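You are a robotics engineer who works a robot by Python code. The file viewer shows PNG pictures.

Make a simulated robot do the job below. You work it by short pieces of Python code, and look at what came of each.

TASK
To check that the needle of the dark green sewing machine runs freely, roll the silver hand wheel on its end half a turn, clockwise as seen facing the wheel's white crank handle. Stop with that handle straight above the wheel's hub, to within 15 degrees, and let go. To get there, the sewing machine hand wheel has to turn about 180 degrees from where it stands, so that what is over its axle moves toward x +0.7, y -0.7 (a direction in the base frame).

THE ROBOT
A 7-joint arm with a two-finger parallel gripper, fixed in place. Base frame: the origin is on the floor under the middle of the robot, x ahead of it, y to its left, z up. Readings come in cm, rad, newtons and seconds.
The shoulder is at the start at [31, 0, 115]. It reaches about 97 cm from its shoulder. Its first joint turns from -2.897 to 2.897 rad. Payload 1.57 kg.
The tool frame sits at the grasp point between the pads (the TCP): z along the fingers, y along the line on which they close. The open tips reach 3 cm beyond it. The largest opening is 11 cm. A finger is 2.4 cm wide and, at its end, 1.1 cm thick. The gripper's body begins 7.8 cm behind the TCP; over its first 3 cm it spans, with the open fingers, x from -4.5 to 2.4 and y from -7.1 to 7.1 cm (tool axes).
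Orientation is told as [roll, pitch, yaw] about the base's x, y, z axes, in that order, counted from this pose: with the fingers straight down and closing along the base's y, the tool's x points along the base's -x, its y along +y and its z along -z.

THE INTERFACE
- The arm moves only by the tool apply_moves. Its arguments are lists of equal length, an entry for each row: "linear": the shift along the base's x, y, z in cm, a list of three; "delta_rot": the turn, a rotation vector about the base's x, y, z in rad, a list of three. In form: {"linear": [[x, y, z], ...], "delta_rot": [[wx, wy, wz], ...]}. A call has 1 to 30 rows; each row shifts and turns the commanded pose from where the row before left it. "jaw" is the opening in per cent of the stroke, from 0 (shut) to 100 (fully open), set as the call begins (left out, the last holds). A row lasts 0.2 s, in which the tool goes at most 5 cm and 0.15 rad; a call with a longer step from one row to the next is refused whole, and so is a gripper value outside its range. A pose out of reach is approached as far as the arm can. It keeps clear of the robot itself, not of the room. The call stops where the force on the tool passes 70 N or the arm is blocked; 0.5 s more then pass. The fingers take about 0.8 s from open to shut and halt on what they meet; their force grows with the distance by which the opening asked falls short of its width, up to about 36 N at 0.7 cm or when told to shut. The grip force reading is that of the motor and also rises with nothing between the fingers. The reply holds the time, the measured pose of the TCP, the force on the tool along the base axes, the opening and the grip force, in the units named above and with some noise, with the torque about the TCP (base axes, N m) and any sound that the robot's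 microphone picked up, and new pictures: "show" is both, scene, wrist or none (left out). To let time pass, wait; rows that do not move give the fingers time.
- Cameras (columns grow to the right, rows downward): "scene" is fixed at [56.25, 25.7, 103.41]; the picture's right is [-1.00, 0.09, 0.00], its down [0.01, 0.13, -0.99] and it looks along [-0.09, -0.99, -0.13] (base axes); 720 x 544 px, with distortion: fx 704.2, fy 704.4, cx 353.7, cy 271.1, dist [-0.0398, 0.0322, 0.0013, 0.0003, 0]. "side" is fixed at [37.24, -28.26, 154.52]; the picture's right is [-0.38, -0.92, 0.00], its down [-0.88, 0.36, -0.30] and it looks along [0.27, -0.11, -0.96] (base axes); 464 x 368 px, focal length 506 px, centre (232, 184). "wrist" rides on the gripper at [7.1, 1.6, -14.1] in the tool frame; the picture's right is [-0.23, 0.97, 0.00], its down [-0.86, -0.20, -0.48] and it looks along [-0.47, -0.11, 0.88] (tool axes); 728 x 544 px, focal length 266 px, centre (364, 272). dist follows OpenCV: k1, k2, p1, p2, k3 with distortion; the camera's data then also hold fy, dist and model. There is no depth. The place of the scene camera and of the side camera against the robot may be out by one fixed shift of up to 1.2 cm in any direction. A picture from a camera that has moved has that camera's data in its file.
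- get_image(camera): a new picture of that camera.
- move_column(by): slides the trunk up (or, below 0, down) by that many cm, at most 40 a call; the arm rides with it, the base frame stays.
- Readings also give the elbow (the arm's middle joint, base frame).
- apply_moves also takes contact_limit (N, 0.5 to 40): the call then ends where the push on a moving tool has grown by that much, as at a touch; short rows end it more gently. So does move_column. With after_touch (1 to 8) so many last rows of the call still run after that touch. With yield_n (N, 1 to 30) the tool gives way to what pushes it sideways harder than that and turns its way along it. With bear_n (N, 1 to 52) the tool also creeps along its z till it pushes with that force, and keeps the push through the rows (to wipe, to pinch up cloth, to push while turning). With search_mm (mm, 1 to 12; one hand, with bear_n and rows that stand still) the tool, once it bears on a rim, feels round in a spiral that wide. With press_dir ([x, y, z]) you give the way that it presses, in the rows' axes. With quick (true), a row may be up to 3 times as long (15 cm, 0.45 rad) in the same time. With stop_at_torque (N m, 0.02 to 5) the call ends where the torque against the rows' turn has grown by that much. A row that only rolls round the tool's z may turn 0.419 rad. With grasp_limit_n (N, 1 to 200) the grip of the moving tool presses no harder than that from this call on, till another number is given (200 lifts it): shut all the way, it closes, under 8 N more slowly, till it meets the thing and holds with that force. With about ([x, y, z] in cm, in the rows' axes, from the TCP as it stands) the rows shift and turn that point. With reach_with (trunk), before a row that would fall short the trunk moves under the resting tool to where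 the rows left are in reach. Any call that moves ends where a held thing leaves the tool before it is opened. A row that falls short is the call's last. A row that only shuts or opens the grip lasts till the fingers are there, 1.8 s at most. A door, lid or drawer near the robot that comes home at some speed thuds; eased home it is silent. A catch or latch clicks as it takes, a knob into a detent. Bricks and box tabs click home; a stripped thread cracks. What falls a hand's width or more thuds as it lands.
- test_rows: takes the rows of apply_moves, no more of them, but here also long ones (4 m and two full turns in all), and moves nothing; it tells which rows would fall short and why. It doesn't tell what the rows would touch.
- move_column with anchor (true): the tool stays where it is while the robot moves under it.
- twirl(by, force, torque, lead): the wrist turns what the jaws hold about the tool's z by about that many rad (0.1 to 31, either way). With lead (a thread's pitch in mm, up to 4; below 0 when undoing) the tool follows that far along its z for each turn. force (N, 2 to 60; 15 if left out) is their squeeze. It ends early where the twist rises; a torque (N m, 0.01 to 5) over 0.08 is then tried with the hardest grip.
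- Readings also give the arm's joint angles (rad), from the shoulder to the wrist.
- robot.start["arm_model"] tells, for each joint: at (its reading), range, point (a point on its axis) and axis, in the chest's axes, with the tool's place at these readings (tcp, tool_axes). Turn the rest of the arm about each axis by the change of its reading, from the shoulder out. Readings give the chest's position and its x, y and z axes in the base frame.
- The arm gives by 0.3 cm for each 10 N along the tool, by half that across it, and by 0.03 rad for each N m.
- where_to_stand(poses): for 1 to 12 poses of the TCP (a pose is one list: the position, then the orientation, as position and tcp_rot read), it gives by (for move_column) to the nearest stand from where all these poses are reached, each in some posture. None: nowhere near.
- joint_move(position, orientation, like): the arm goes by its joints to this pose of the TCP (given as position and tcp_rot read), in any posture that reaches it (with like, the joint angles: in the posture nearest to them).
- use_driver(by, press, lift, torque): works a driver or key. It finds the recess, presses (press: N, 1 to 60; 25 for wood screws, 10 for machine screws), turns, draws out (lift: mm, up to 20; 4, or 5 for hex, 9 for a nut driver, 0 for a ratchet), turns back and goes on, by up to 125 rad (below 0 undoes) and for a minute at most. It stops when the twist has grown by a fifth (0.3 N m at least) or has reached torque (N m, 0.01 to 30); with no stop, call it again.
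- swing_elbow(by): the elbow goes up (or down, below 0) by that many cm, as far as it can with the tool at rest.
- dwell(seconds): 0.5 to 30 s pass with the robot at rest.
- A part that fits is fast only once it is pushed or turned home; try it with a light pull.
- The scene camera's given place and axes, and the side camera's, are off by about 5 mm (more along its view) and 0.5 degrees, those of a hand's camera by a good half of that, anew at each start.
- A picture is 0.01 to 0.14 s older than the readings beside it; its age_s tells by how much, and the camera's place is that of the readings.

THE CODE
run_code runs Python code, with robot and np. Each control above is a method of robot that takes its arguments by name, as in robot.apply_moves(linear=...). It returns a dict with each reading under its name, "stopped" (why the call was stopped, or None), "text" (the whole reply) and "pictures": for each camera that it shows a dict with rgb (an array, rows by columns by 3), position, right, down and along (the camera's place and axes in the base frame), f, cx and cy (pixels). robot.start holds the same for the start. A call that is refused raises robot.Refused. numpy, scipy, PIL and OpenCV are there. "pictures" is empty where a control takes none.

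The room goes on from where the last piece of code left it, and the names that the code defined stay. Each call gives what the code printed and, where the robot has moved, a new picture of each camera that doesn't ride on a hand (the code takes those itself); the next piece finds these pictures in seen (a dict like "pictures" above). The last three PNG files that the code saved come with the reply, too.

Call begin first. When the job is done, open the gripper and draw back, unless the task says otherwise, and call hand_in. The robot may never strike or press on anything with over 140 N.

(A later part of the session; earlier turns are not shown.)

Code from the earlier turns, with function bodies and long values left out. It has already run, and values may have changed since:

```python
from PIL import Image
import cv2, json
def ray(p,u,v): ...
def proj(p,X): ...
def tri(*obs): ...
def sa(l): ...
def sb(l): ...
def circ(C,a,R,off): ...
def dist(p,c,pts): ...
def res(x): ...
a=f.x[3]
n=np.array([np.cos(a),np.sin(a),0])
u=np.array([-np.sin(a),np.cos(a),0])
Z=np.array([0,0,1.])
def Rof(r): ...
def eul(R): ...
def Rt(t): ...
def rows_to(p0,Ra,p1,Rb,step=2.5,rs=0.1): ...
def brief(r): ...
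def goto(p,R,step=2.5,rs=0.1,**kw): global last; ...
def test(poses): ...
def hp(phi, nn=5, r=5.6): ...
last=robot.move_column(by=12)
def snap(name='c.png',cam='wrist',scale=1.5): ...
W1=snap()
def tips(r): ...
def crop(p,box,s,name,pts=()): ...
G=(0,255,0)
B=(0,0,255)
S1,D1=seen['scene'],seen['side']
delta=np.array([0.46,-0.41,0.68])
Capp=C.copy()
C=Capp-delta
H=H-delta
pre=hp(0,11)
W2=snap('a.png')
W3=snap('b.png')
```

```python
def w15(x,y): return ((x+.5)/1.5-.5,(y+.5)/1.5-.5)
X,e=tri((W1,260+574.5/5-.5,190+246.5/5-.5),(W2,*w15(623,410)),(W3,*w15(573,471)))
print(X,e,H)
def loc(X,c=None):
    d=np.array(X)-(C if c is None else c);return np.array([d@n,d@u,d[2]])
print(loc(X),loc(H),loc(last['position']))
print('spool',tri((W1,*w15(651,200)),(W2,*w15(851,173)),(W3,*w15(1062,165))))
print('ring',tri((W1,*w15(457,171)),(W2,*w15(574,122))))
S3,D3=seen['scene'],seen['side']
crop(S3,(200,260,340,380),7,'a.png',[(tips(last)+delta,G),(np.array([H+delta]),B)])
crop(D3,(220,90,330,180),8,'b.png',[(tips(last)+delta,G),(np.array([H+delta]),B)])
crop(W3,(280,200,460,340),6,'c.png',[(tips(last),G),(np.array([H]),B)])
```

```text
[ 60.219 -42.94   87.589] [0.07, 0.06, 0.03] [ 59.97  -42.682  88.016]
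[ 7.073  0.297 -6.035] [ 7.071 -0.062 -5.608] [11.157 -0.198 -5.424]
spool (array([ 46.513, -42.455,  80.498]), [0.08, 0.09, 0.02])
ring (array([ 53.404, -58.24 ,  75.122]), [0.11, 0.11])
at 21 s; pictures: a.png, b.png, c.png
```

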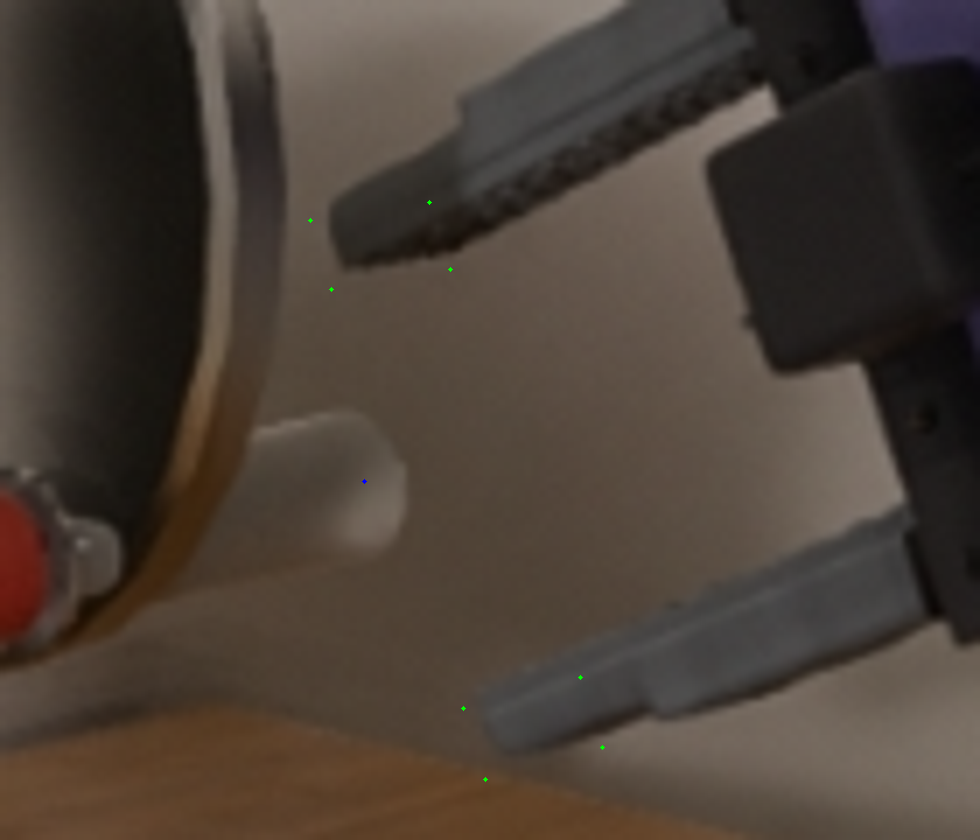

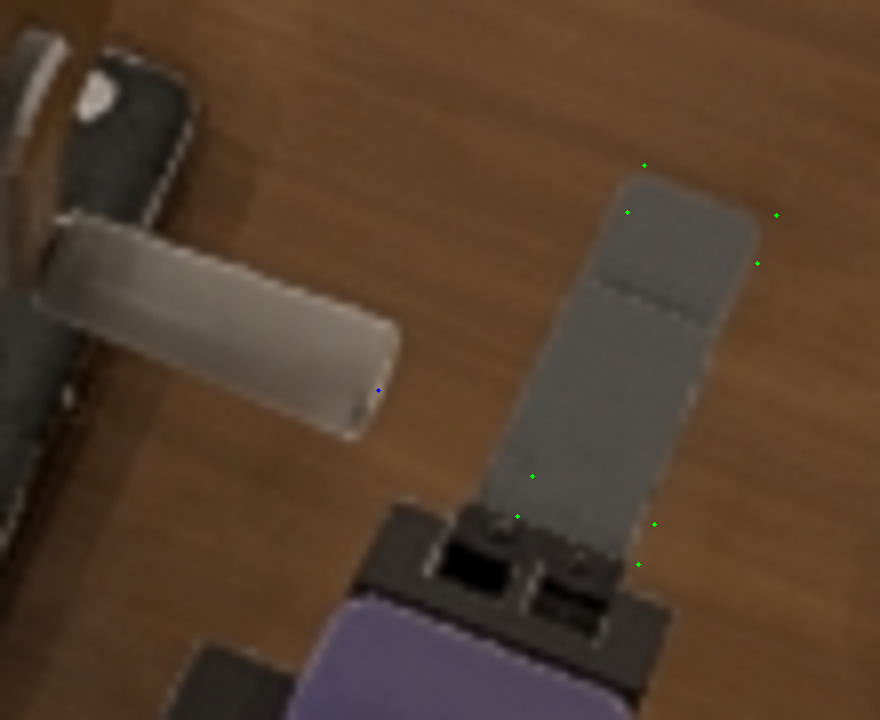

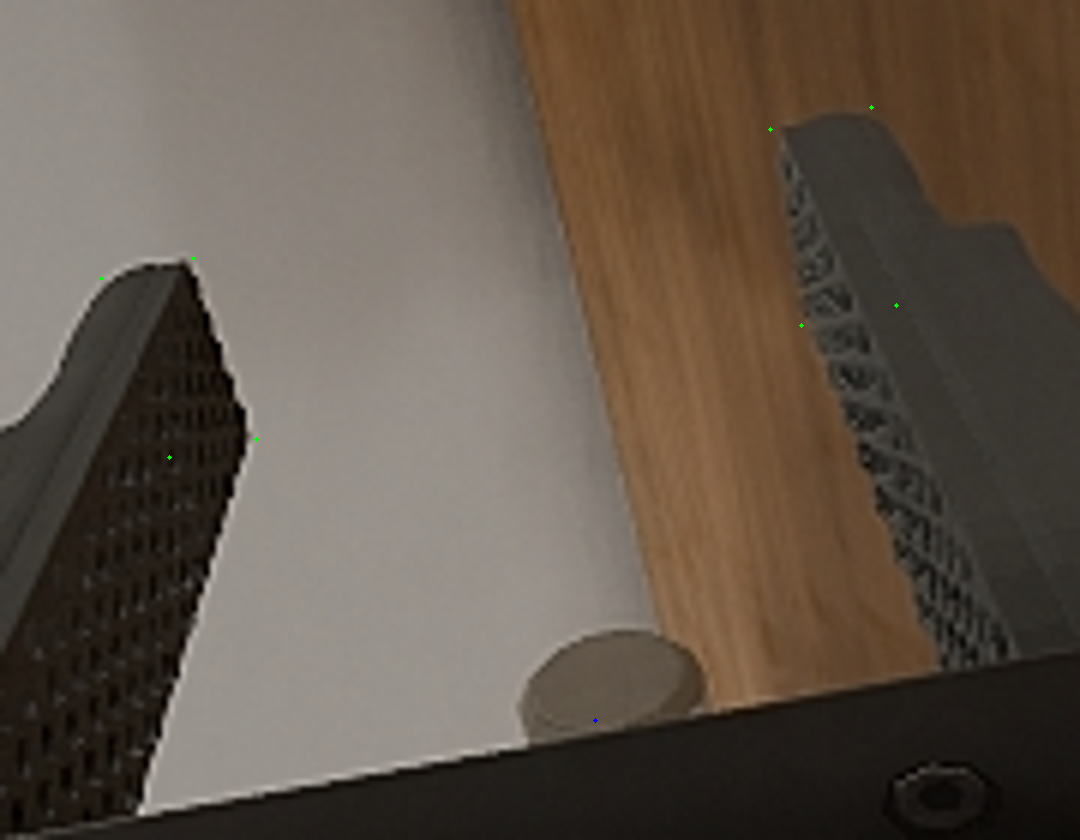

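```python
C=C+0.3*u-0.36*Z
last=robot.dwell(seconds=0.6);brief(last)
goto(hp(0,5.4),Rt(65),step=1,contact_limit=5,jaw=45)
last=robot.dwell(seconds=0.6);brief(last)
print(loc(last['position']))
W4=robot.get_image(camera='wrist')['pictures']['wrist']
crop(W4,(280,200,460,340),6,'c.png',[(tips(last),G),(np.array([hp(0,7.07)]),B)])
```

```text
{'stopped': None, 'position': [56.97, -45.42, 88.22], 'tcp_rot': [-1.135, -0.003, 0.777], 'contact_force': [0.5, 0.4, -0.2], 'wrist_torque': [-0.01, 0.02, -0.02], 'width': 6.59, 'grip_force': 0.1, 'joint angles': [2.587, 0.824, -2.051, 2.11, -0.019, -0.681, -0.744], 'elbow': [9.99, -17.01, 99.3]}
{'stopped': None, 'position': [61.57, -41.81, 87.33], 'tcp_rot': [-1.138, 0.003, 0.775], 'contact_force': [-0.3, 0.2, -0.5], 'wrist_torque': [0.0, 0.0, 0.01], 'width': 4.97, 'grip_force': 0.0, 'joint angles': [2.546, 0.7, -2.089, 2.126, -0.143, -0.777, -0.744], 'elbow': [14.04, -15.72, 96.05]}
{'stopped': None, 'position': [61.56, -41.82, 87.35], 'tcp_rot': [-1.138, 0.003, 0.775], 'contact_force': [0.8, 0.8, -0.8], 'wrist_torque': [-0.04, -0.02, -0.02], 'width': 4.97, 'grip_force': 0.0, 'joint angles': [2.546, 0.7, -2.089, 2.126, -0.143, -0.777, -0.744], 'elbow': [14.04, -15.72, 96.05]}
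[ 5.332  0.137 -5.914]
at 25 s; pictures: scene, side, c.png
```

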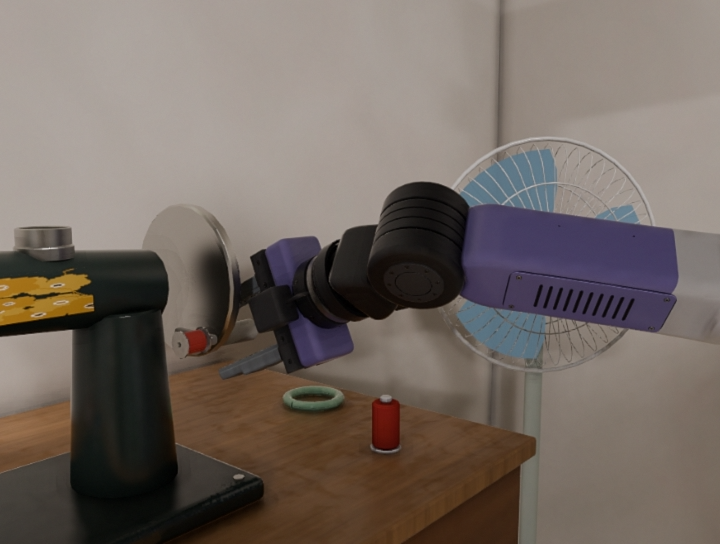

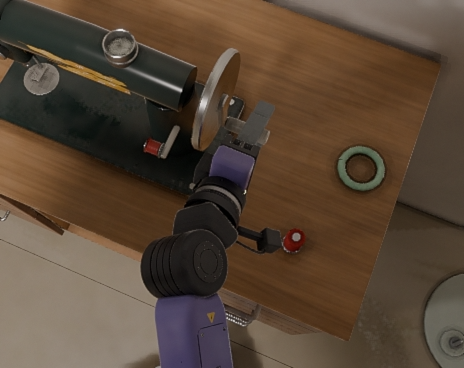

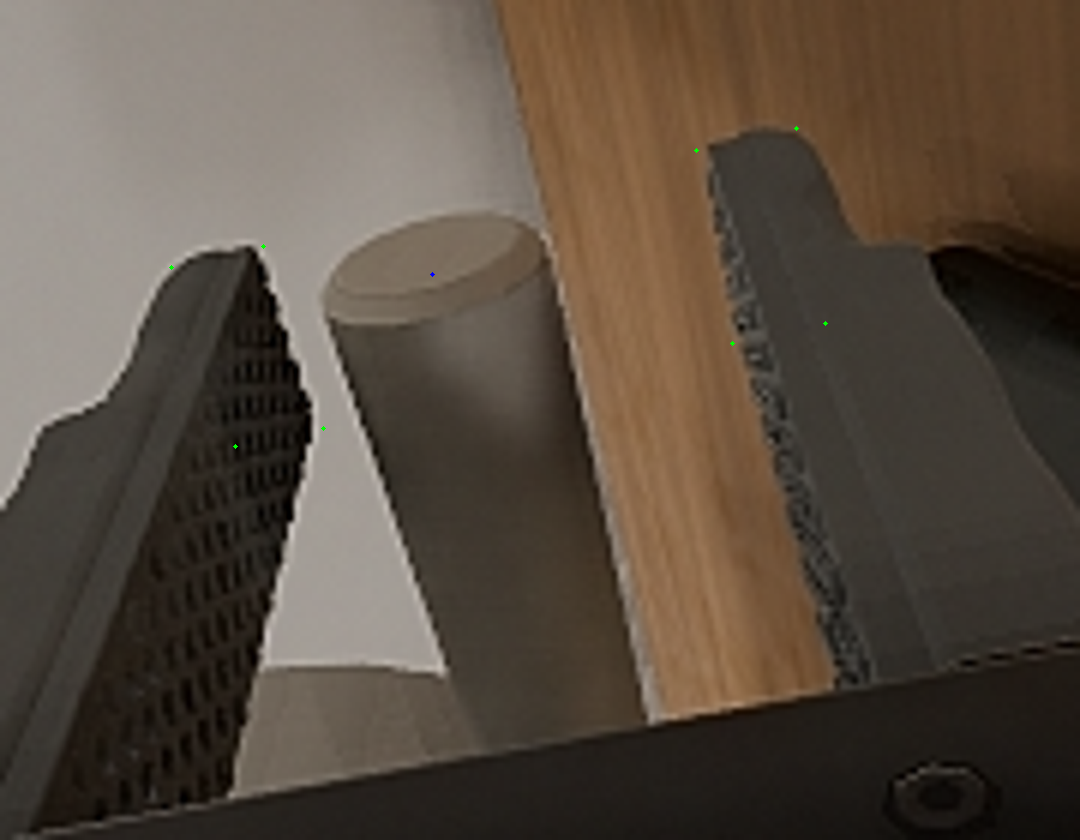

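```python
goto(hp(0,5.4),Rt(65),step=1,contact_limit=5,jaw=30)
last=robot.dwell(seconds=0.5);print(loc(last['position']))
last=robot.apply_moves(linear=[[0,0,0]]*4,delta_rot=[[0,0,0]]*4,jaw=0,grasp_limit_n=15);brief(last)
last=robot.dwell(seconds=1);brief(last)
def fl(r):
    F=np.array(r['contact_force']);T=np.array(r['wrist_torque']);return np.array([F@n,F@u,F[2]]),np.array([T@n,T@u,T[2]])
print(loc(last['position']),fl(last))
W5=robot.get_image(camera='wrist')['pictures']['wrist']
crop(W5,(280,200,460,340),6,'c.png',[(tips(last),G),(np.array([hp(0,7.07)]),B)])
```

```text
{'stopped': None, 'position': [61.49, -41.75, 87.72], 'tcp_rot': [-1.138, 0.001, 0.786], 'contact_force': [0.0, 0.9, 0.3], 'wrist_torque': [-0.01, -0.03, -0.02], 'width': 3.29, 'grip_force': 0.1, 'joint angles': [2.545, 0.714, -2.089, 2.135, -0.131, -0.775, -0.744], 'elbow': [13.21, -15.92, 96.54]}
[ 5.347  0.038 -5.554]
{'stopped': None, 'position': [61.33, -41.67, 87.69], 'tcp_rot': [-1.135, 0.002, 0.785], 'contact_force': [0.9, 1.3, 0.2], 'wrist_torque': [-0.01, 0.0, -0.02], 'width': 2.13, 'grip_force': 14.1, 'joint angles': [2.543, 0.716, -2.087, 2.136, -0.127, -0.778, -0.744], 'elbow': [13.73, -15.98, 96.84]}
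{'stopped': None, 'position': [61.33, -41.67, 87.69], 'tcp_rot': [-1.135, 0.002, 0.785], 'contact_force': [-0.7, 0.1, 0.5], 'wrist_torque': [0.01, 0.02, 0.01], 'width': 2.13, 'grip_force': 14.0, 'joint angles': [2.543, 0.716, -2.087, 2.136, -0.127, -0.778, -0.744], 'elbow': [13.73, -15.98, 96.84]}
[ 5.391 -0.131 -5.574] (array([ 0.429, -0.562,  0.5  ]), array([-0.021, -0.007,  0.01 ]))
at 30 s; pictures: scene, side, c.png
```

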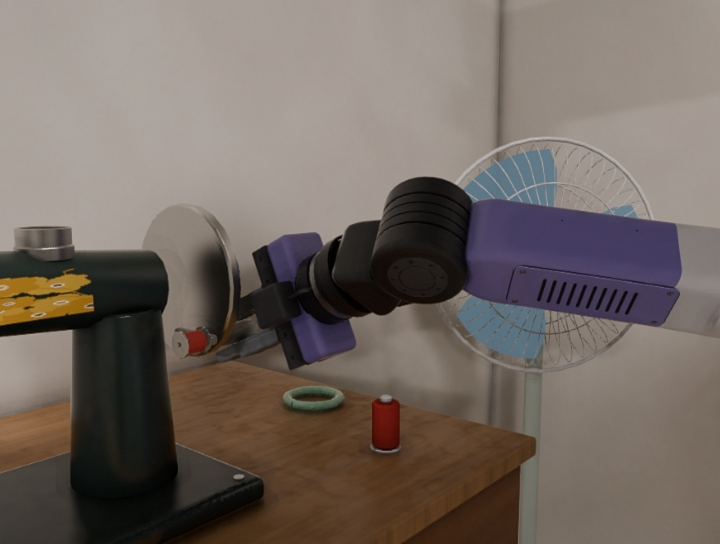

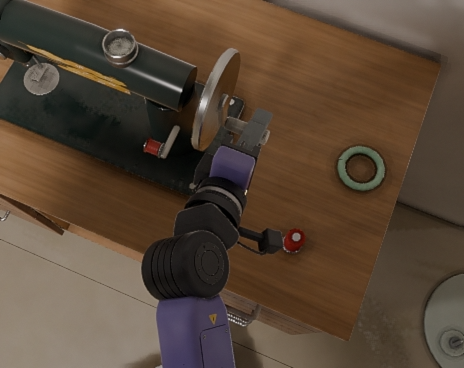

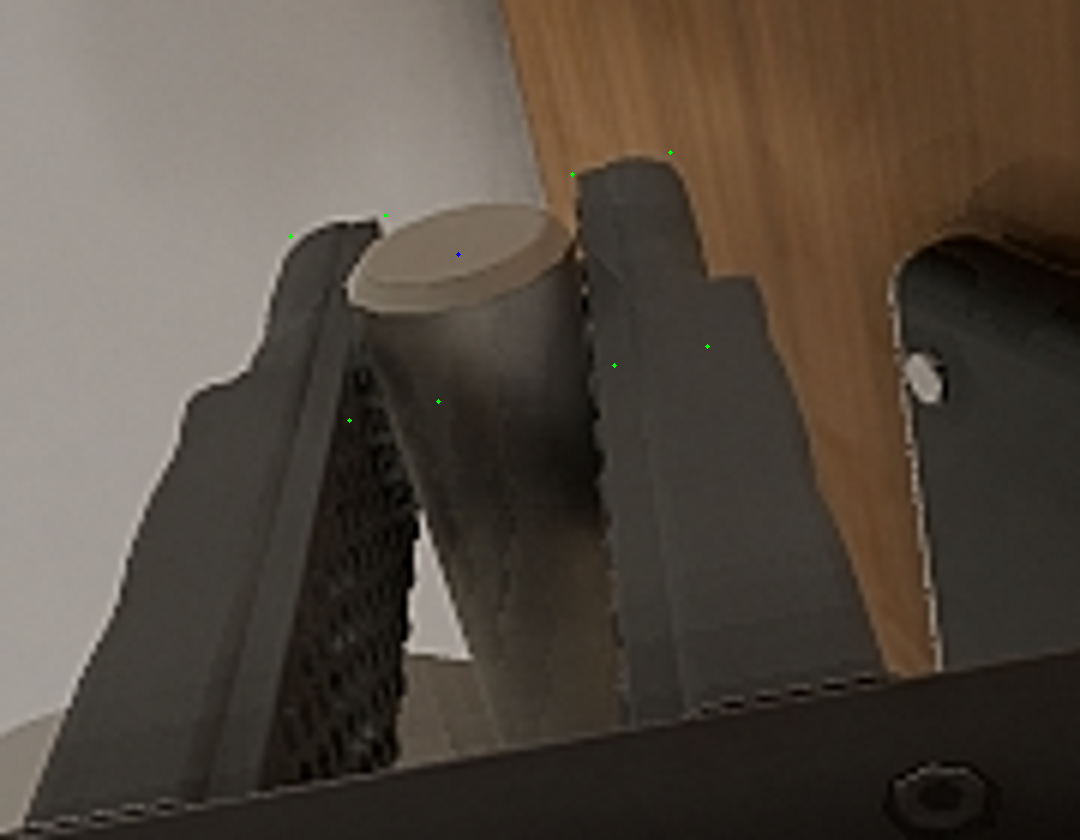

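```python
def state(r):
    l=loc(r['position']);F,T=fl(r)
    ph=np.degrees(np.arctan2(-l[1],-l[2]));rad=np.array([0,l[1],l[2]]);rr=np.linalg.norm(rad);rad/=rr
    tan=np.array([0,rad[2],-rad[1]])
    print('phi %.1f r %.2f n %.2f | Frad %.1f Ftan %.1f Fn %.1f | T %s w %.2f g %.1f'%(ph,rr,l[0],F@rad,F@tan,F[0],T,r['width'],r['grip_force']),r['stopped'],r['joint angles'],r['elbow'])
    return ph,F
def turn(deg,lim=12):
    global last
    k=int(np.ceil(abs(deg)/3));w=(-n*np.radians(deg)/k).tolist()
    p=np.array(last['position']);ax=C+n*((p-C)@n)
    r=robot.apply_moves(linear=[[0,0,0]]*k,delta_rot=[w]*k,about=(ax-p).tolist(),contact_limit=lim)
    state(r)
    if 'sound' in r['text'] or r['stopped']: print(r['text'])
    last=robot.dwell(seconds=0.5);ph,F=state(last)
    return r['stopped'] or np.linalg.norm(F)>10
for i in range(2):
    if turn(15): break
W6=robot.get_image(camera='wrist')['pictures']['wrist']
crop(W6,(280,200,460,340),6,'c.png')
```

```text
phi 14.3 r 5.63 n 5.40 | Frad 0.8 Ftan 0.3 Fn -3.0 | T [-0.021  0.021 -0.05 ] w 2.13 g 14.4 None [2.374, 0.827, -1.943, 2.201, 0.194, -1.084, -0.794] [14.08, -21.51, 100.1]
phi 14.4 r 5.63 n 5.40 | Frad 0.3 Ftan 0.7 Fn -1.5 | T [-0.014 -0.071 -0.05 ] w 2.13 g 14.0 None [2.372, 0.829, -1.941, 2.203, 0.197, -1.086, -0.794] [13.85, -21.77, 100.11]
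phi 29.5 r 5.60 n 5.48 | Frad 2.3 Ftan -1.4 Fn -3.5 | T [ 0.014  0.043 -0.04 ] w 2.13 g 13.8 None [2.211, 0.927, -1.784, 2.197, 0.504, -1.339, -0.796] [15.88, -26.52, 103.52]
phi 29.6 r 5.61 n 5.49 | Frad 2.2 Ftan -0.1 Fn -2.8 | T [ 0.014  0.071 -0.06 ] w 2.13 g 14.3 None [2.211, 0.927, -1.784, 2.196, 0.504, -1.339, -0.796] [15.88, -26.52, 103.52]
at 34 s; pictures: scene, side, c.png
```

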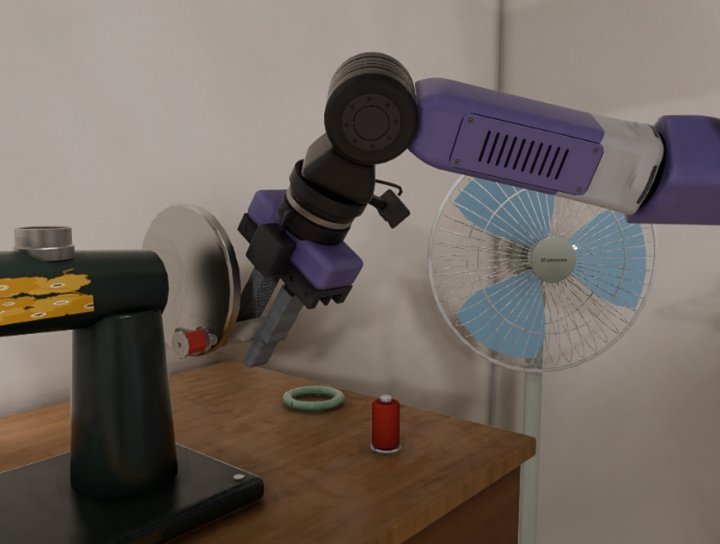

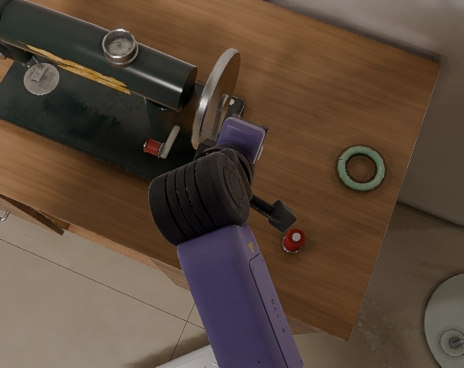

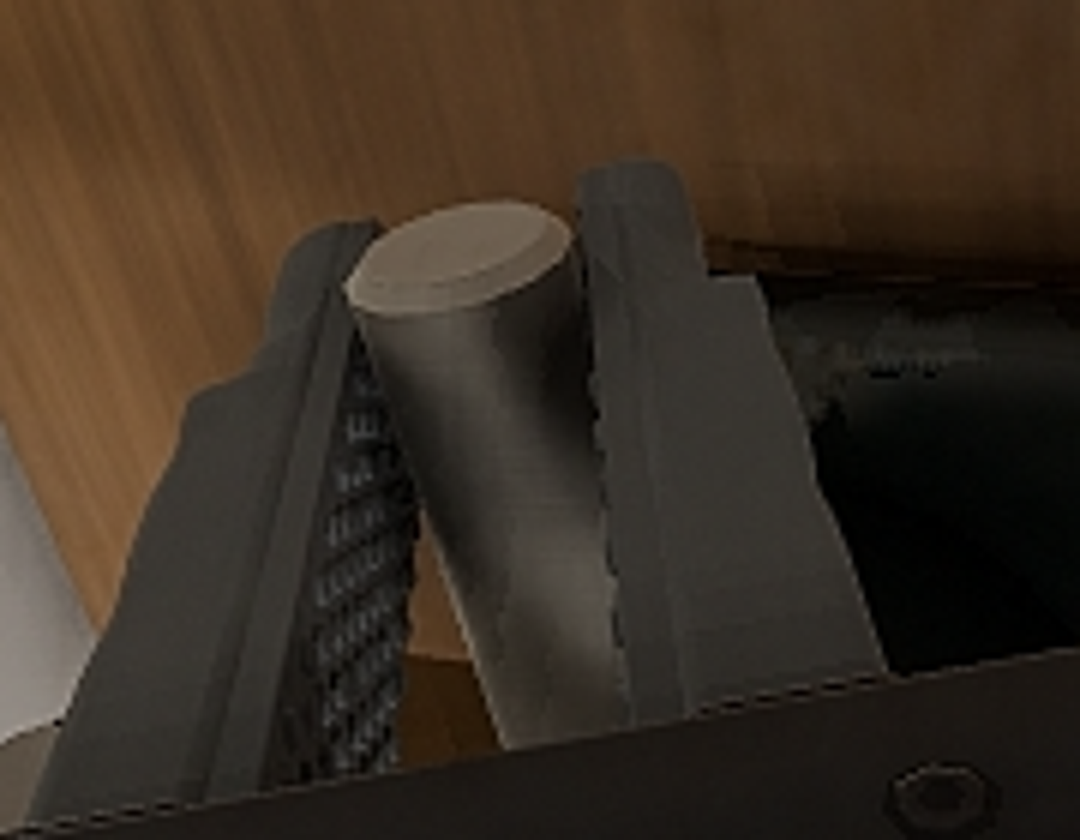

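```python
last=robot.apply_moves(linear=[(-0.08*n).tolist()],delta_rot=[[0,0,0]]);state(last)
for i in range(2):
    if turn(15): break
last=robot.dwell(seconds=1.5);state(last)
print('spin test')
last=robot.apply_moves(linear=[[0,0,0]]*3,delta_rot=[(n*np.radians(2)).tolist()]*3,contact_limit=8);state(last)
last=robot.dwell(seconds=1.5);state(last)
W6=robot.get_image(camera='wrist')['pictures']['wrist']
crop(W6,(280,200,460,340),6,'c.png')
```

```text
phi 29.6 r 5.61 n 5.49 | Frad 4.2 Ftan -0.1 Fn -1.3 | T [ 0.049  0.05  -0.02 ] w 2.13 g 14.2 None [2.211, 0.927, -1.784, 2.197, 0.504, -1.34, -0.794] [15.91, -26.24, 103.13]
phi 46.0 r 5.55 n 5.45 | Frad 3.1 Ftan 0.2 Fn 0.9 | T [0.042 0.    0.04 ] w 2.13 g 13.5 None [2.059, 1.011, -1.637, 2.115, 0.805, -1.55, -0.791] [18.97, -30.16, 106.28]
phi 46.0 r 5.55 n 5.45 | Frad 2.6 Ftan -0.1 Fn 1.4 | T [ 0.022 -0.035  0.01 ] w 2.13 g 14.1 None [2.059, 1.011, -1.637, 2.115, 0.805, -1.548, -0.791] [18.97, -30.16, 106.28]
phi 61.1 r 5.57 n 5.33 | Frad 2.3 Ftan 0.6 Fn 2.4 | T [ 0.085  0.001 -0.09 ] w 2.13 g 14.4 None [1.92, 1.082, -1.531, 1.97, 1.066, -1.721, -0.799] [22.87, -32.98, 108.98]
phi 61.1 r 5.57 n 5.33 | Frad 3.0 Ftan -0.3 Fn 1.8 | T [ 0.162  0.023 -0.04 ] w 2.13 g 14.2 None [1.92, 1.082, -1.531, 1.97, 1.068, -1.721, -0.799] [22.87, -32.98, 108.98]
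phi 61.2 r 5.57 n 5.33 | Frad 3.1 Ftan 1.2 Fn 2.4 | T [ 0.106  0.008 -0.04 ] w 2.13 g 14.4 None [1.92, 1.082, -1.531, 1.97, 1.068, -1.723, -0.799] [22.87, -32.98, 108.98]
spin test
phi 59.0 r 5.64 n 5.40 | Frad 5.0 Ftan -2.8 Fn 2.4 | T [-0.149  0.006  0.09 ] w 2.14 g 13.7 None [1.972, 1.058, -1.56, 2.042, 0.981, -1.672, -0.791] [21.36, -31.97, 108.24]
phi 59.0 r 5.64 n 5.40 | Frad 4.2 Ftan -3.4 Fn 3.3 | T [-0.085  0.013  0.02 ] w 2.14 g 14.3 None [1.972, 1.058, -1.559, 2.042, 0.981, -1.672, -0.791] [21.36, -31.97, 108.24]
at 42 s; pictures: scene, side, c.png
```

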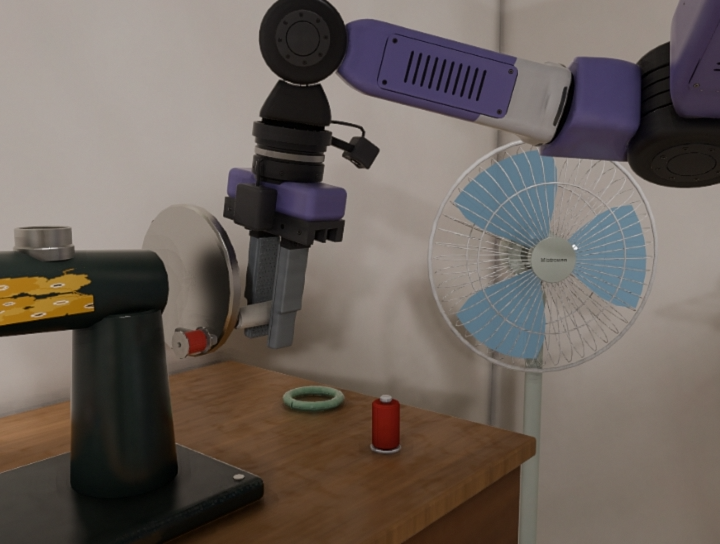

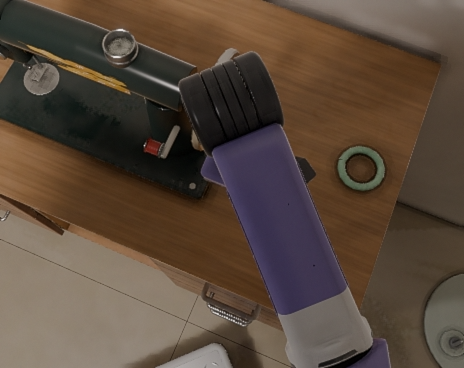

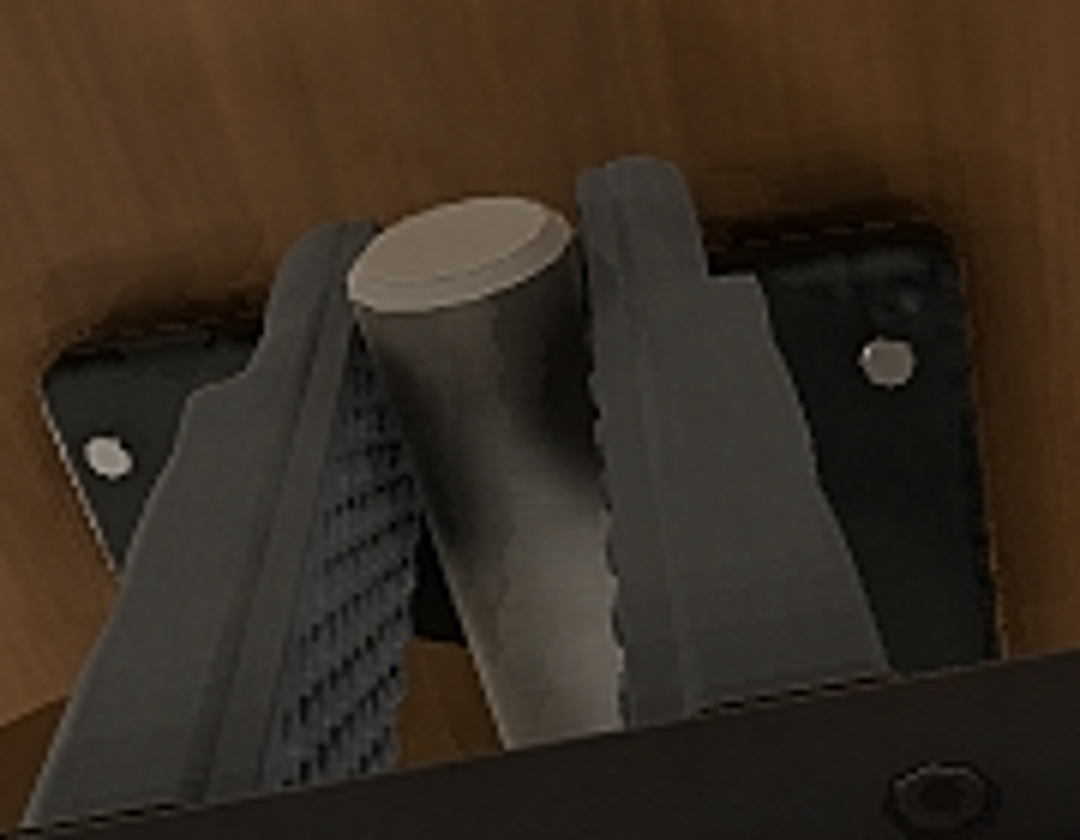

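```python
last=robot.apply_moves(linear=[[0,0,0]]*3,delta_rot=[(-n*np.radians(2)).tolist()]*3,contact_limit=8);state(last)
turn(12)
Wa=robot.get_image(camera='wrist')['pictures']['wrist']
last=robot.apply_moves(linear=[[0,0,0]]*3,delta_rot=[[0,0,0]]*3,jaw=30);state(last)
last=robot.dwell(seconds=2);state(last)
Wb=robot.get_image(camera='wrist')['pictures']['wrist']
crop(Wa,(280,200,460,340),5,'b.png',[(np.array([np.array(last['position'])+n*(7.07-loc(last['position'])[0])]),B)])
crop(Wb,(280,200,460,340),5,'c.png',[(np.array([np.array(last['position'])+n*(7.07-loc(last['position'])[0])]),B)])
brief(last)
```

```text
phi 60.5 r 5.48 n 5.36 | Frad 5.0 Ftan 1.3 Fn 2.7 | T [ 0.071  0.015 -0.05 ] w 2.13 g 14.1 None [1.922, 1.079, -1.529, 1.972, 1.065, -1.721, -0.799] [23.06, -33.11, 108.97]
phi 71.0 r 5.56 n 5.32 | Frad 7.6 Ftan -0.1 Fn 1.4 | T [ 0.042  0.085 -0.08 ] w 2.14 g 14.1 None [1.819, 1.223, -1.562, 1.813, 1.325, -1.742, -0.789] [25.84, -35.61, 113.9]
phi 71.1 r 5.57 n 5.32 | Frad 7.7 Ftan -1.7 Fn 2.3 | T [ 0.014  0.057 -0.1  ] w 2.13 g 14.2 None [1.819, 1.223, -1.562, 1.813, 1.325, -1.742, -0.789] [25.84, -35.61, 113.9]
phi 70.6 r 5.58 n 5.26 | Frad -0.4 Ftan 0.4 Fn -0.0 | T [-0.029  0.042  0.   ] w 3.32 g 0.1 None [1.819, 1.222, -1.562, 1.817, 1.321, -1.742, -0.785] [25.92, -35.68, 113.64]
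phi 70.6 r 5.58 n 5.27 | Frad -0.8 Ftan -0.9 Fn -0.6 | T [-0.021 -0.007 -0.02 ] w 3.32 g 0.1 None [1.819, 1.222, -1.562, 1.817, 1.321, -1.742, -0.785] [25.92, -35.68, 113.64]
{'stopped': None, 'position': [57.82, -37.93, 91.41], 'tcp_rot': [0.118, -0.006, 0.776], 'contact_force': [1.2, -0.3, -0.6], 'wrist_torque': [0.01, 0.02, -0.02], 'width': 3.32, 'grip_force': 0.1, 'joint angles': [1.819, 1.222, -1.562, 1.817, 1.321, -1.742, -0.785], 'elbow': [25.92, -35.68, 113.64]}
at 48 s; pictures: scene, side, b.png, c.png
```

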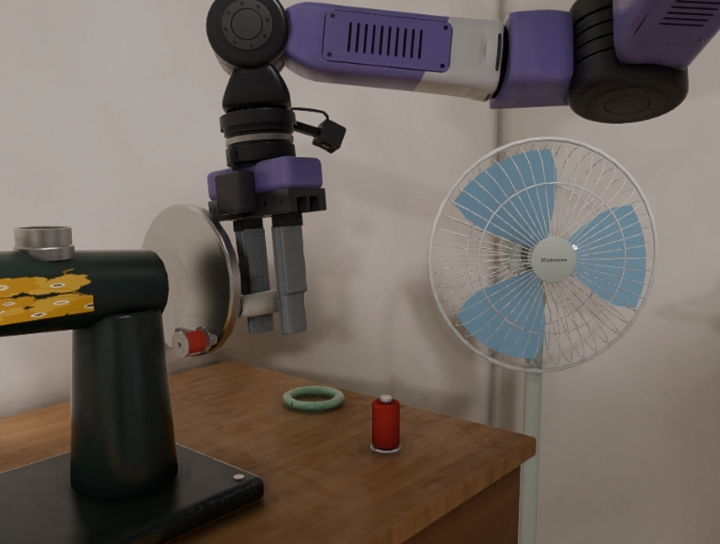

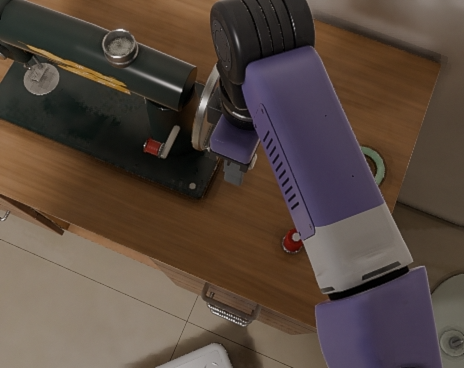

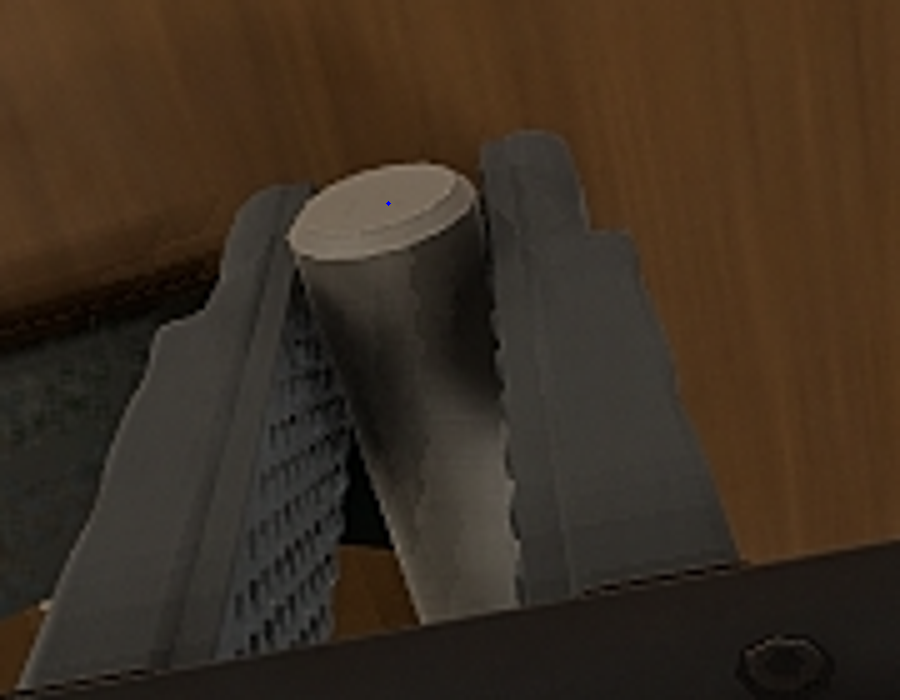

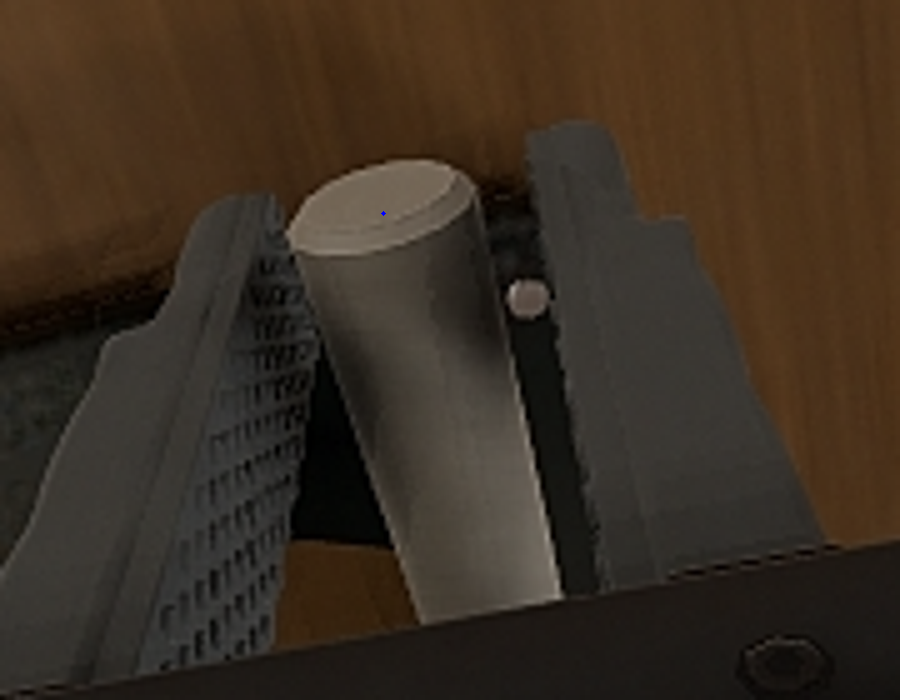

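```python
C=C-0.1*u
last=robot.apply_moves(linear=[[0,0,0]]*2,delta_rot=[[0,0,0]]*2,jaw=40)
goto(hp(70.5,5.4),Rt(55),step=1,rs=0.07,contact_limit=5)
last=robot.dwell(seconds=0.5);state(last)
goto(hp(70.5,5.4),Rt(55),step=1,rs=0.07,contact_limit=5,jaw=30)
last=robot.dwell(seconds=0.5);state(last)
Wb=robot.get_image(camera='wrist')['pictures']['wrist']
crop(Wb,(280,200,460,340),5,'c.png',[(np.array([np.array(last['position'])+n*(7.07-loc(last['position'])[0])]),B)])
```

```text
{'stopped': None, 'position': [57.75, -38.0, 91.64], 'tcp_rot': [-0.954, 0.003, 0.779], 'contact_force': [0.1, -0.6, -1.1], 'wrist_torque': [-0.02, 0.02, 0.0], 'width': 4.42, 'grip_force': 0.0, 'joint angles': [2.468, 0.934, -2.059, 2.372, 0.08, -1.084, -0.651], 'elbow': [9.78, -21.13, 102.74]}
phi 72.4 r 5.40 n 5.41 | Frad -0.1 Ftan 0.4 Fn 0.4 | T [-0.007 -0.007  0.   ] w 4.42 g 0.0 None [2.468, 0.934, -2.059, 2.372, 0.082, -1.084, -0.651] [9.78, -21.13, 102.74]
{'stopped': None, 'position': [57.55, -37.84, 91.43], 'tcp_rot': [-0.963, -0.004, 0.779], 'contact_force': [-0.4, -0.1, 0.5], 'wrist_torque': [-0.01, 0.03, -0.02], 'width': 3.33, 'grip_force': 0.0, 'joint angles': [2.482, 0.93, -2.072, 2.37, 0.07, -1.063, -0.648], 'elbow': [9.73, -20.74, 103.13]}
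phi 71.3 r 5.72 n 5.41 | Frad 0.0 Ftan 0.0 Fn -0.3 | T [-0.021  0.021  0.02 ] w 3.33 g 0.1 None [2.482, 0.93, -2.073, 2.37, 0.07, -1.063, -0.648] [9.73, -20.74, 103.13]
at 54 s; pictures: scene, side, c.png
```

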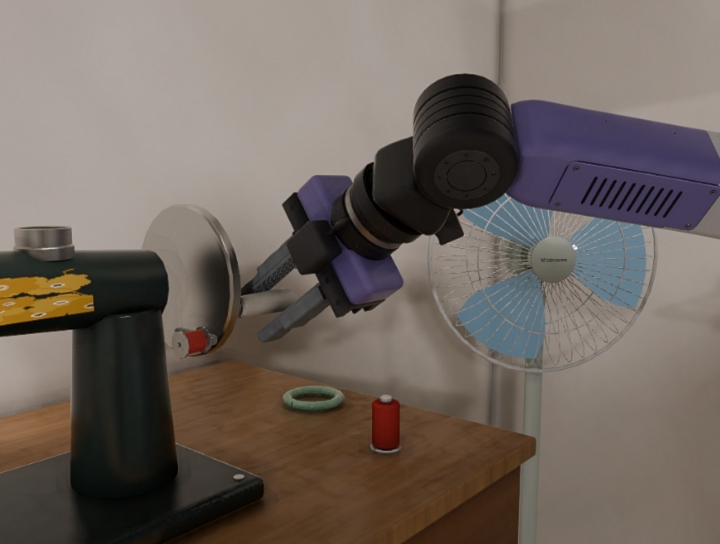

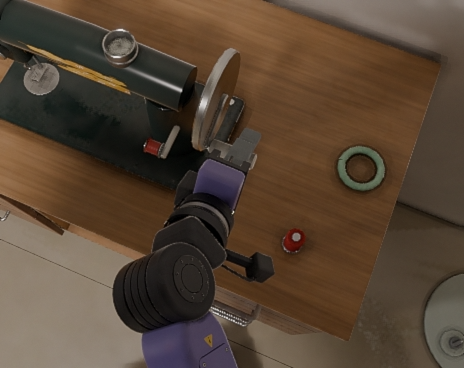

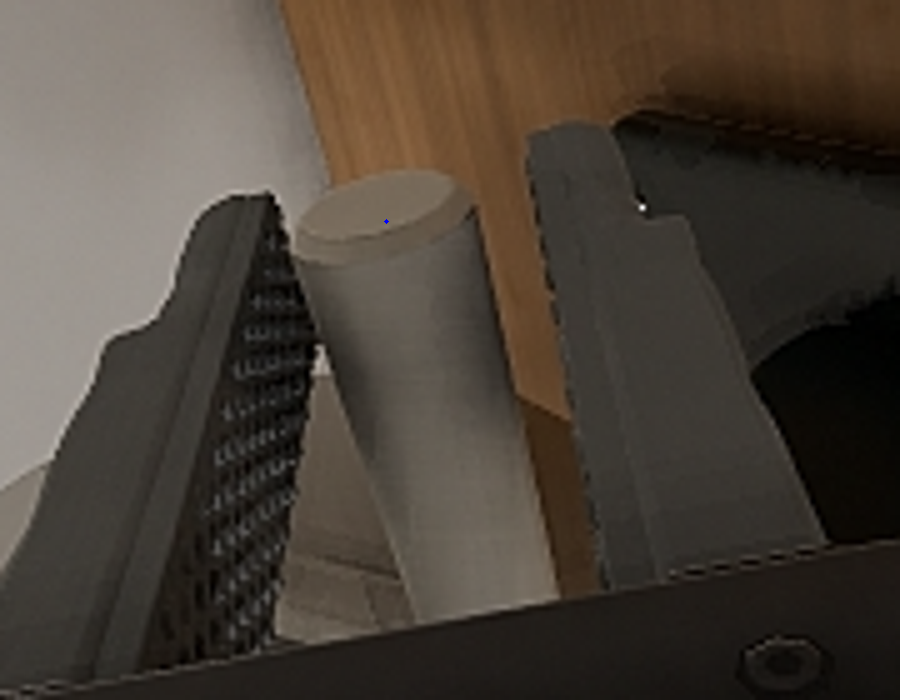

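```python
last=robot.apply_moves(linear=[[0,0,0]]*4,delta_rot=[[0,0,0]]*4,jaw=0,grasp_limit_n=15);state(last)
last=robot.dwell(seconds=0.7);state(last)
for i in range(4):
    if turn(13.75): break
Wb=robot.get_image(camera='wrist')['pictures']['wrist']
crop(Wb,(280,200,460,340),5,'c.png',[(np.array([np.array(last['position'])+n*(7.07-loc(last['position'])[0])]),B)])
```

```text
phi 71.4 r 5.71 n 5.37 | Frad -2.5 Ftan -0.6 Fn -0.2 | T [-0.014  0.014  0.03 ] w 2.12 g 14.0 None [2.482, 0.932, -2.072, 2.37, 0.072, -1.063, -0.646] [9.73, -20.74, 103.13]
phi 71.4 r 5.71 n 5.37 | Frad -2.4 Ftan -0.1 Fn -0.3 | T [-0.007  0.021 -0.01 ] w 2.12 g 13.8 None [2.482, 0.932, -2.072, 2.37, 0.072, -1.063, -0.646] [9.73, -20.74, 103.13]
phi 83.5 r 5.76 n 5.59 | Frad -0.3 Ftan -0.1 Fn -2.1 | T [-0.022  0.092 -0.06 ] w 2.14 g 13.3 None [2.299, 1.033, -1.871, 2.377, 0.426, -1.304, -0.653] [12.17, -26.51, 106.5]
phi 83.5 r 5.76 n 5.59 | Frad 0.5 Ftan -1.0 Fn -3.2 | T [ 0.035  0.092 -0.03 ] w 2.14 g 13.8 None [2.299, 1.033, -1.871, 2.377, 0.426, -1.304, -0.653] [12.17, -26.51, 106.5]
phi 98.5 r 5.75 n 5.33 | Frad 0.4 Ftan -3.2 Fn -3.5 | T [-0.149  0.048 -0.04 ] w 2.14 g 13.5 None [2.131, 1.133, -1.684, 2.295, 0.785, -1.489, -0.649] [15.96, -31.36, 110.45]
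phi 98.5 r 5.75 n 5.33 | Frad 0.9 Ftan -4.1 Fn -3.0 | T [-0.135  0.077 -0.04 ] w 2.14 g 13.6 None [2.129, 1.133, -1.684, 2.295, 0.785, -1.489, -0.649] [15.96, -31.36, 110.45]
phi 111.7 r 5.81 n 5.42 | Frad -0.1 Ftan -2.1 Fn -1.5 | T [-0.092  0.035  0.01 ] w 2.14 g 12.9 None [1.99, 1.211, -1.56, 2.143, 1.08, -1.625, -0.672] [20.39, -34.16, 113.44]
phi 111.6 r 5.80 n 5.42 | Frad 0.8 Ftan -2.4 Fn -0.3 | T [-0.128  0.07  -0.07 ] w 2.14 g 13.8 None [1.99, 1.21, -1.562, 2.145, 1.079, -1.623, -0.672] [19.95, -34.22, 113.43]
phi 124.9 r 5.87 n 5.45 | Frad 3.7 Ftan -2.5 Fn -3.3 | T [-0.099  0.027 -0.13 ] w 2.14 g 13.3 None [1.861, 1.286, -1.506, 1.941, 1.325, -1.726, -0.724] [24.12, -36.0, 116.73]
phi 125.1 r 5.87 n 5.45 | Frad 5.5 Ftan -2.9 Fn -4.8 | T [-0.099 -0.015 -0.06 ] w 2.14 g 13.9 None [1.859, 1.286, -1.504, 1.936, 1.33, -1.73, -0.726] [24.26, -36.43, 116.68]
at 65 s; pictures: scene, side, c.png
```

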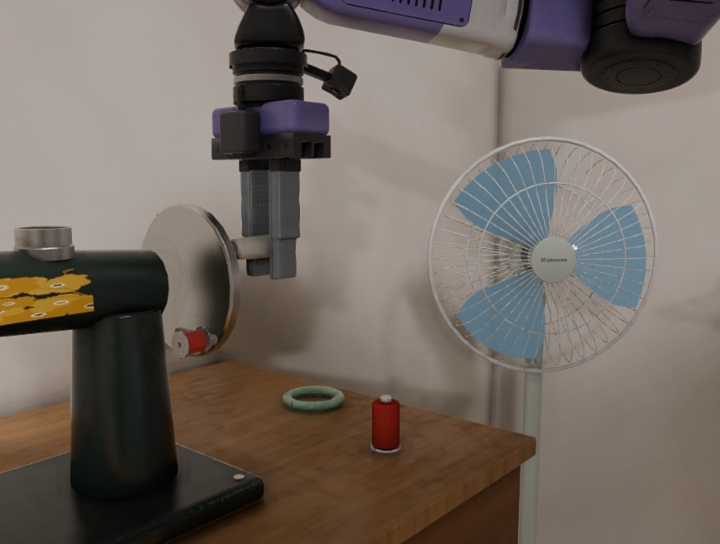

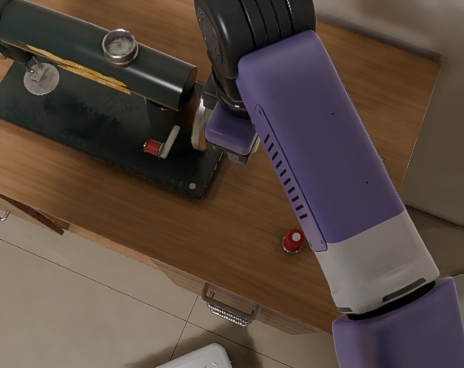

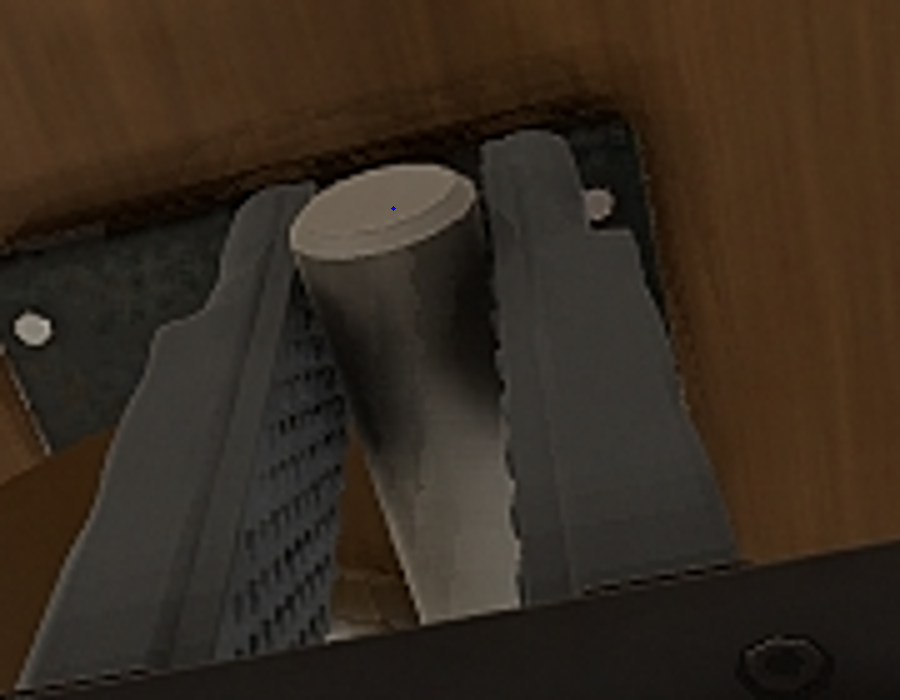

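```python
ph_=np.array(last['position'])
last=robot.apply_moves(linear=[[0,0,0]]*3,delta_rot=[[0,0,0]]*3,jaw=40);state(last)
C=C+0.25*Z
goto(ph_,Rt(54),step=1,rs=0.07,contact_limit=5)
last=robot.dwell(seconds=0.5);state(last)
e=ph_-np.array(last['position']);print(e)
last=robot.apply_moves(linear=[(0.6*e).tolist(),[0,0,0]],delta_rot=[[0,0,0]]*2,jaw=30)
last=robot.dwell(seconds=0.5);state(last)
Wb=robot.get_image(camera='wrist')['pictures']['wrist']
crop(Wb,(280,200,460,340),5,'c.png',[(np.array([np.array(last['position'])+n*(7.07-loc(last['position'])[0])]),B)])
```

```text
phi 125.1 r 5.85 n 5.41 | Frad 0.2 Ftan -0.2 Fn -0.3 | T [-0.035 -0.022 -0.01 ] w 4.44 g 0.0 None [1.855, 1.286, -1.504, 1.934, 1.332, -1.731, -0.724] [24.56, -36.19, 116.73]
{'stopped': None, 'position': [58.15, -38.54, 96.55], 'tcp_rot': [-0.947, 0.004, 0.774], 'contact_force': [-0.1, 0.0, 0.1], 'wrist_torque': [-0.02, -0.02, 0.0], 'width': 4.44, 'grip_force': 0.1, 'joint angles': [2.381, 0.997, -1.92, 2.443, 0.201, -1.203, -0.628], 'elbow': [10.98, -24.13, 105.26]}
phi 123.9 r 5.42 n 5.40 | Frad 0.4 Ftan -0.1 Fn -0.2 | T [-0.014 -0.     0.   ] w 4.44 g 0.0 None [2.379, 0.995, -1.92, 2.445, 0.199, -1.204, -0.628] [10.98, -24.13, 105.26]
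[-0.25  0.18  0.1 ]
phi 122.6 r 5.66 n 5.49 | Frad 0.4 Ftan -0.3 Fn 0.2 | T [-0.021 -0.021  0.04 ] w 3.32 g 0.0 None [2.386, 0.997, -1.923, 2.449, 0.201, -1.204, -0.627] [10.73, -24.08, 105.13]
at 72 s; pictures: scene, side, c.png
```

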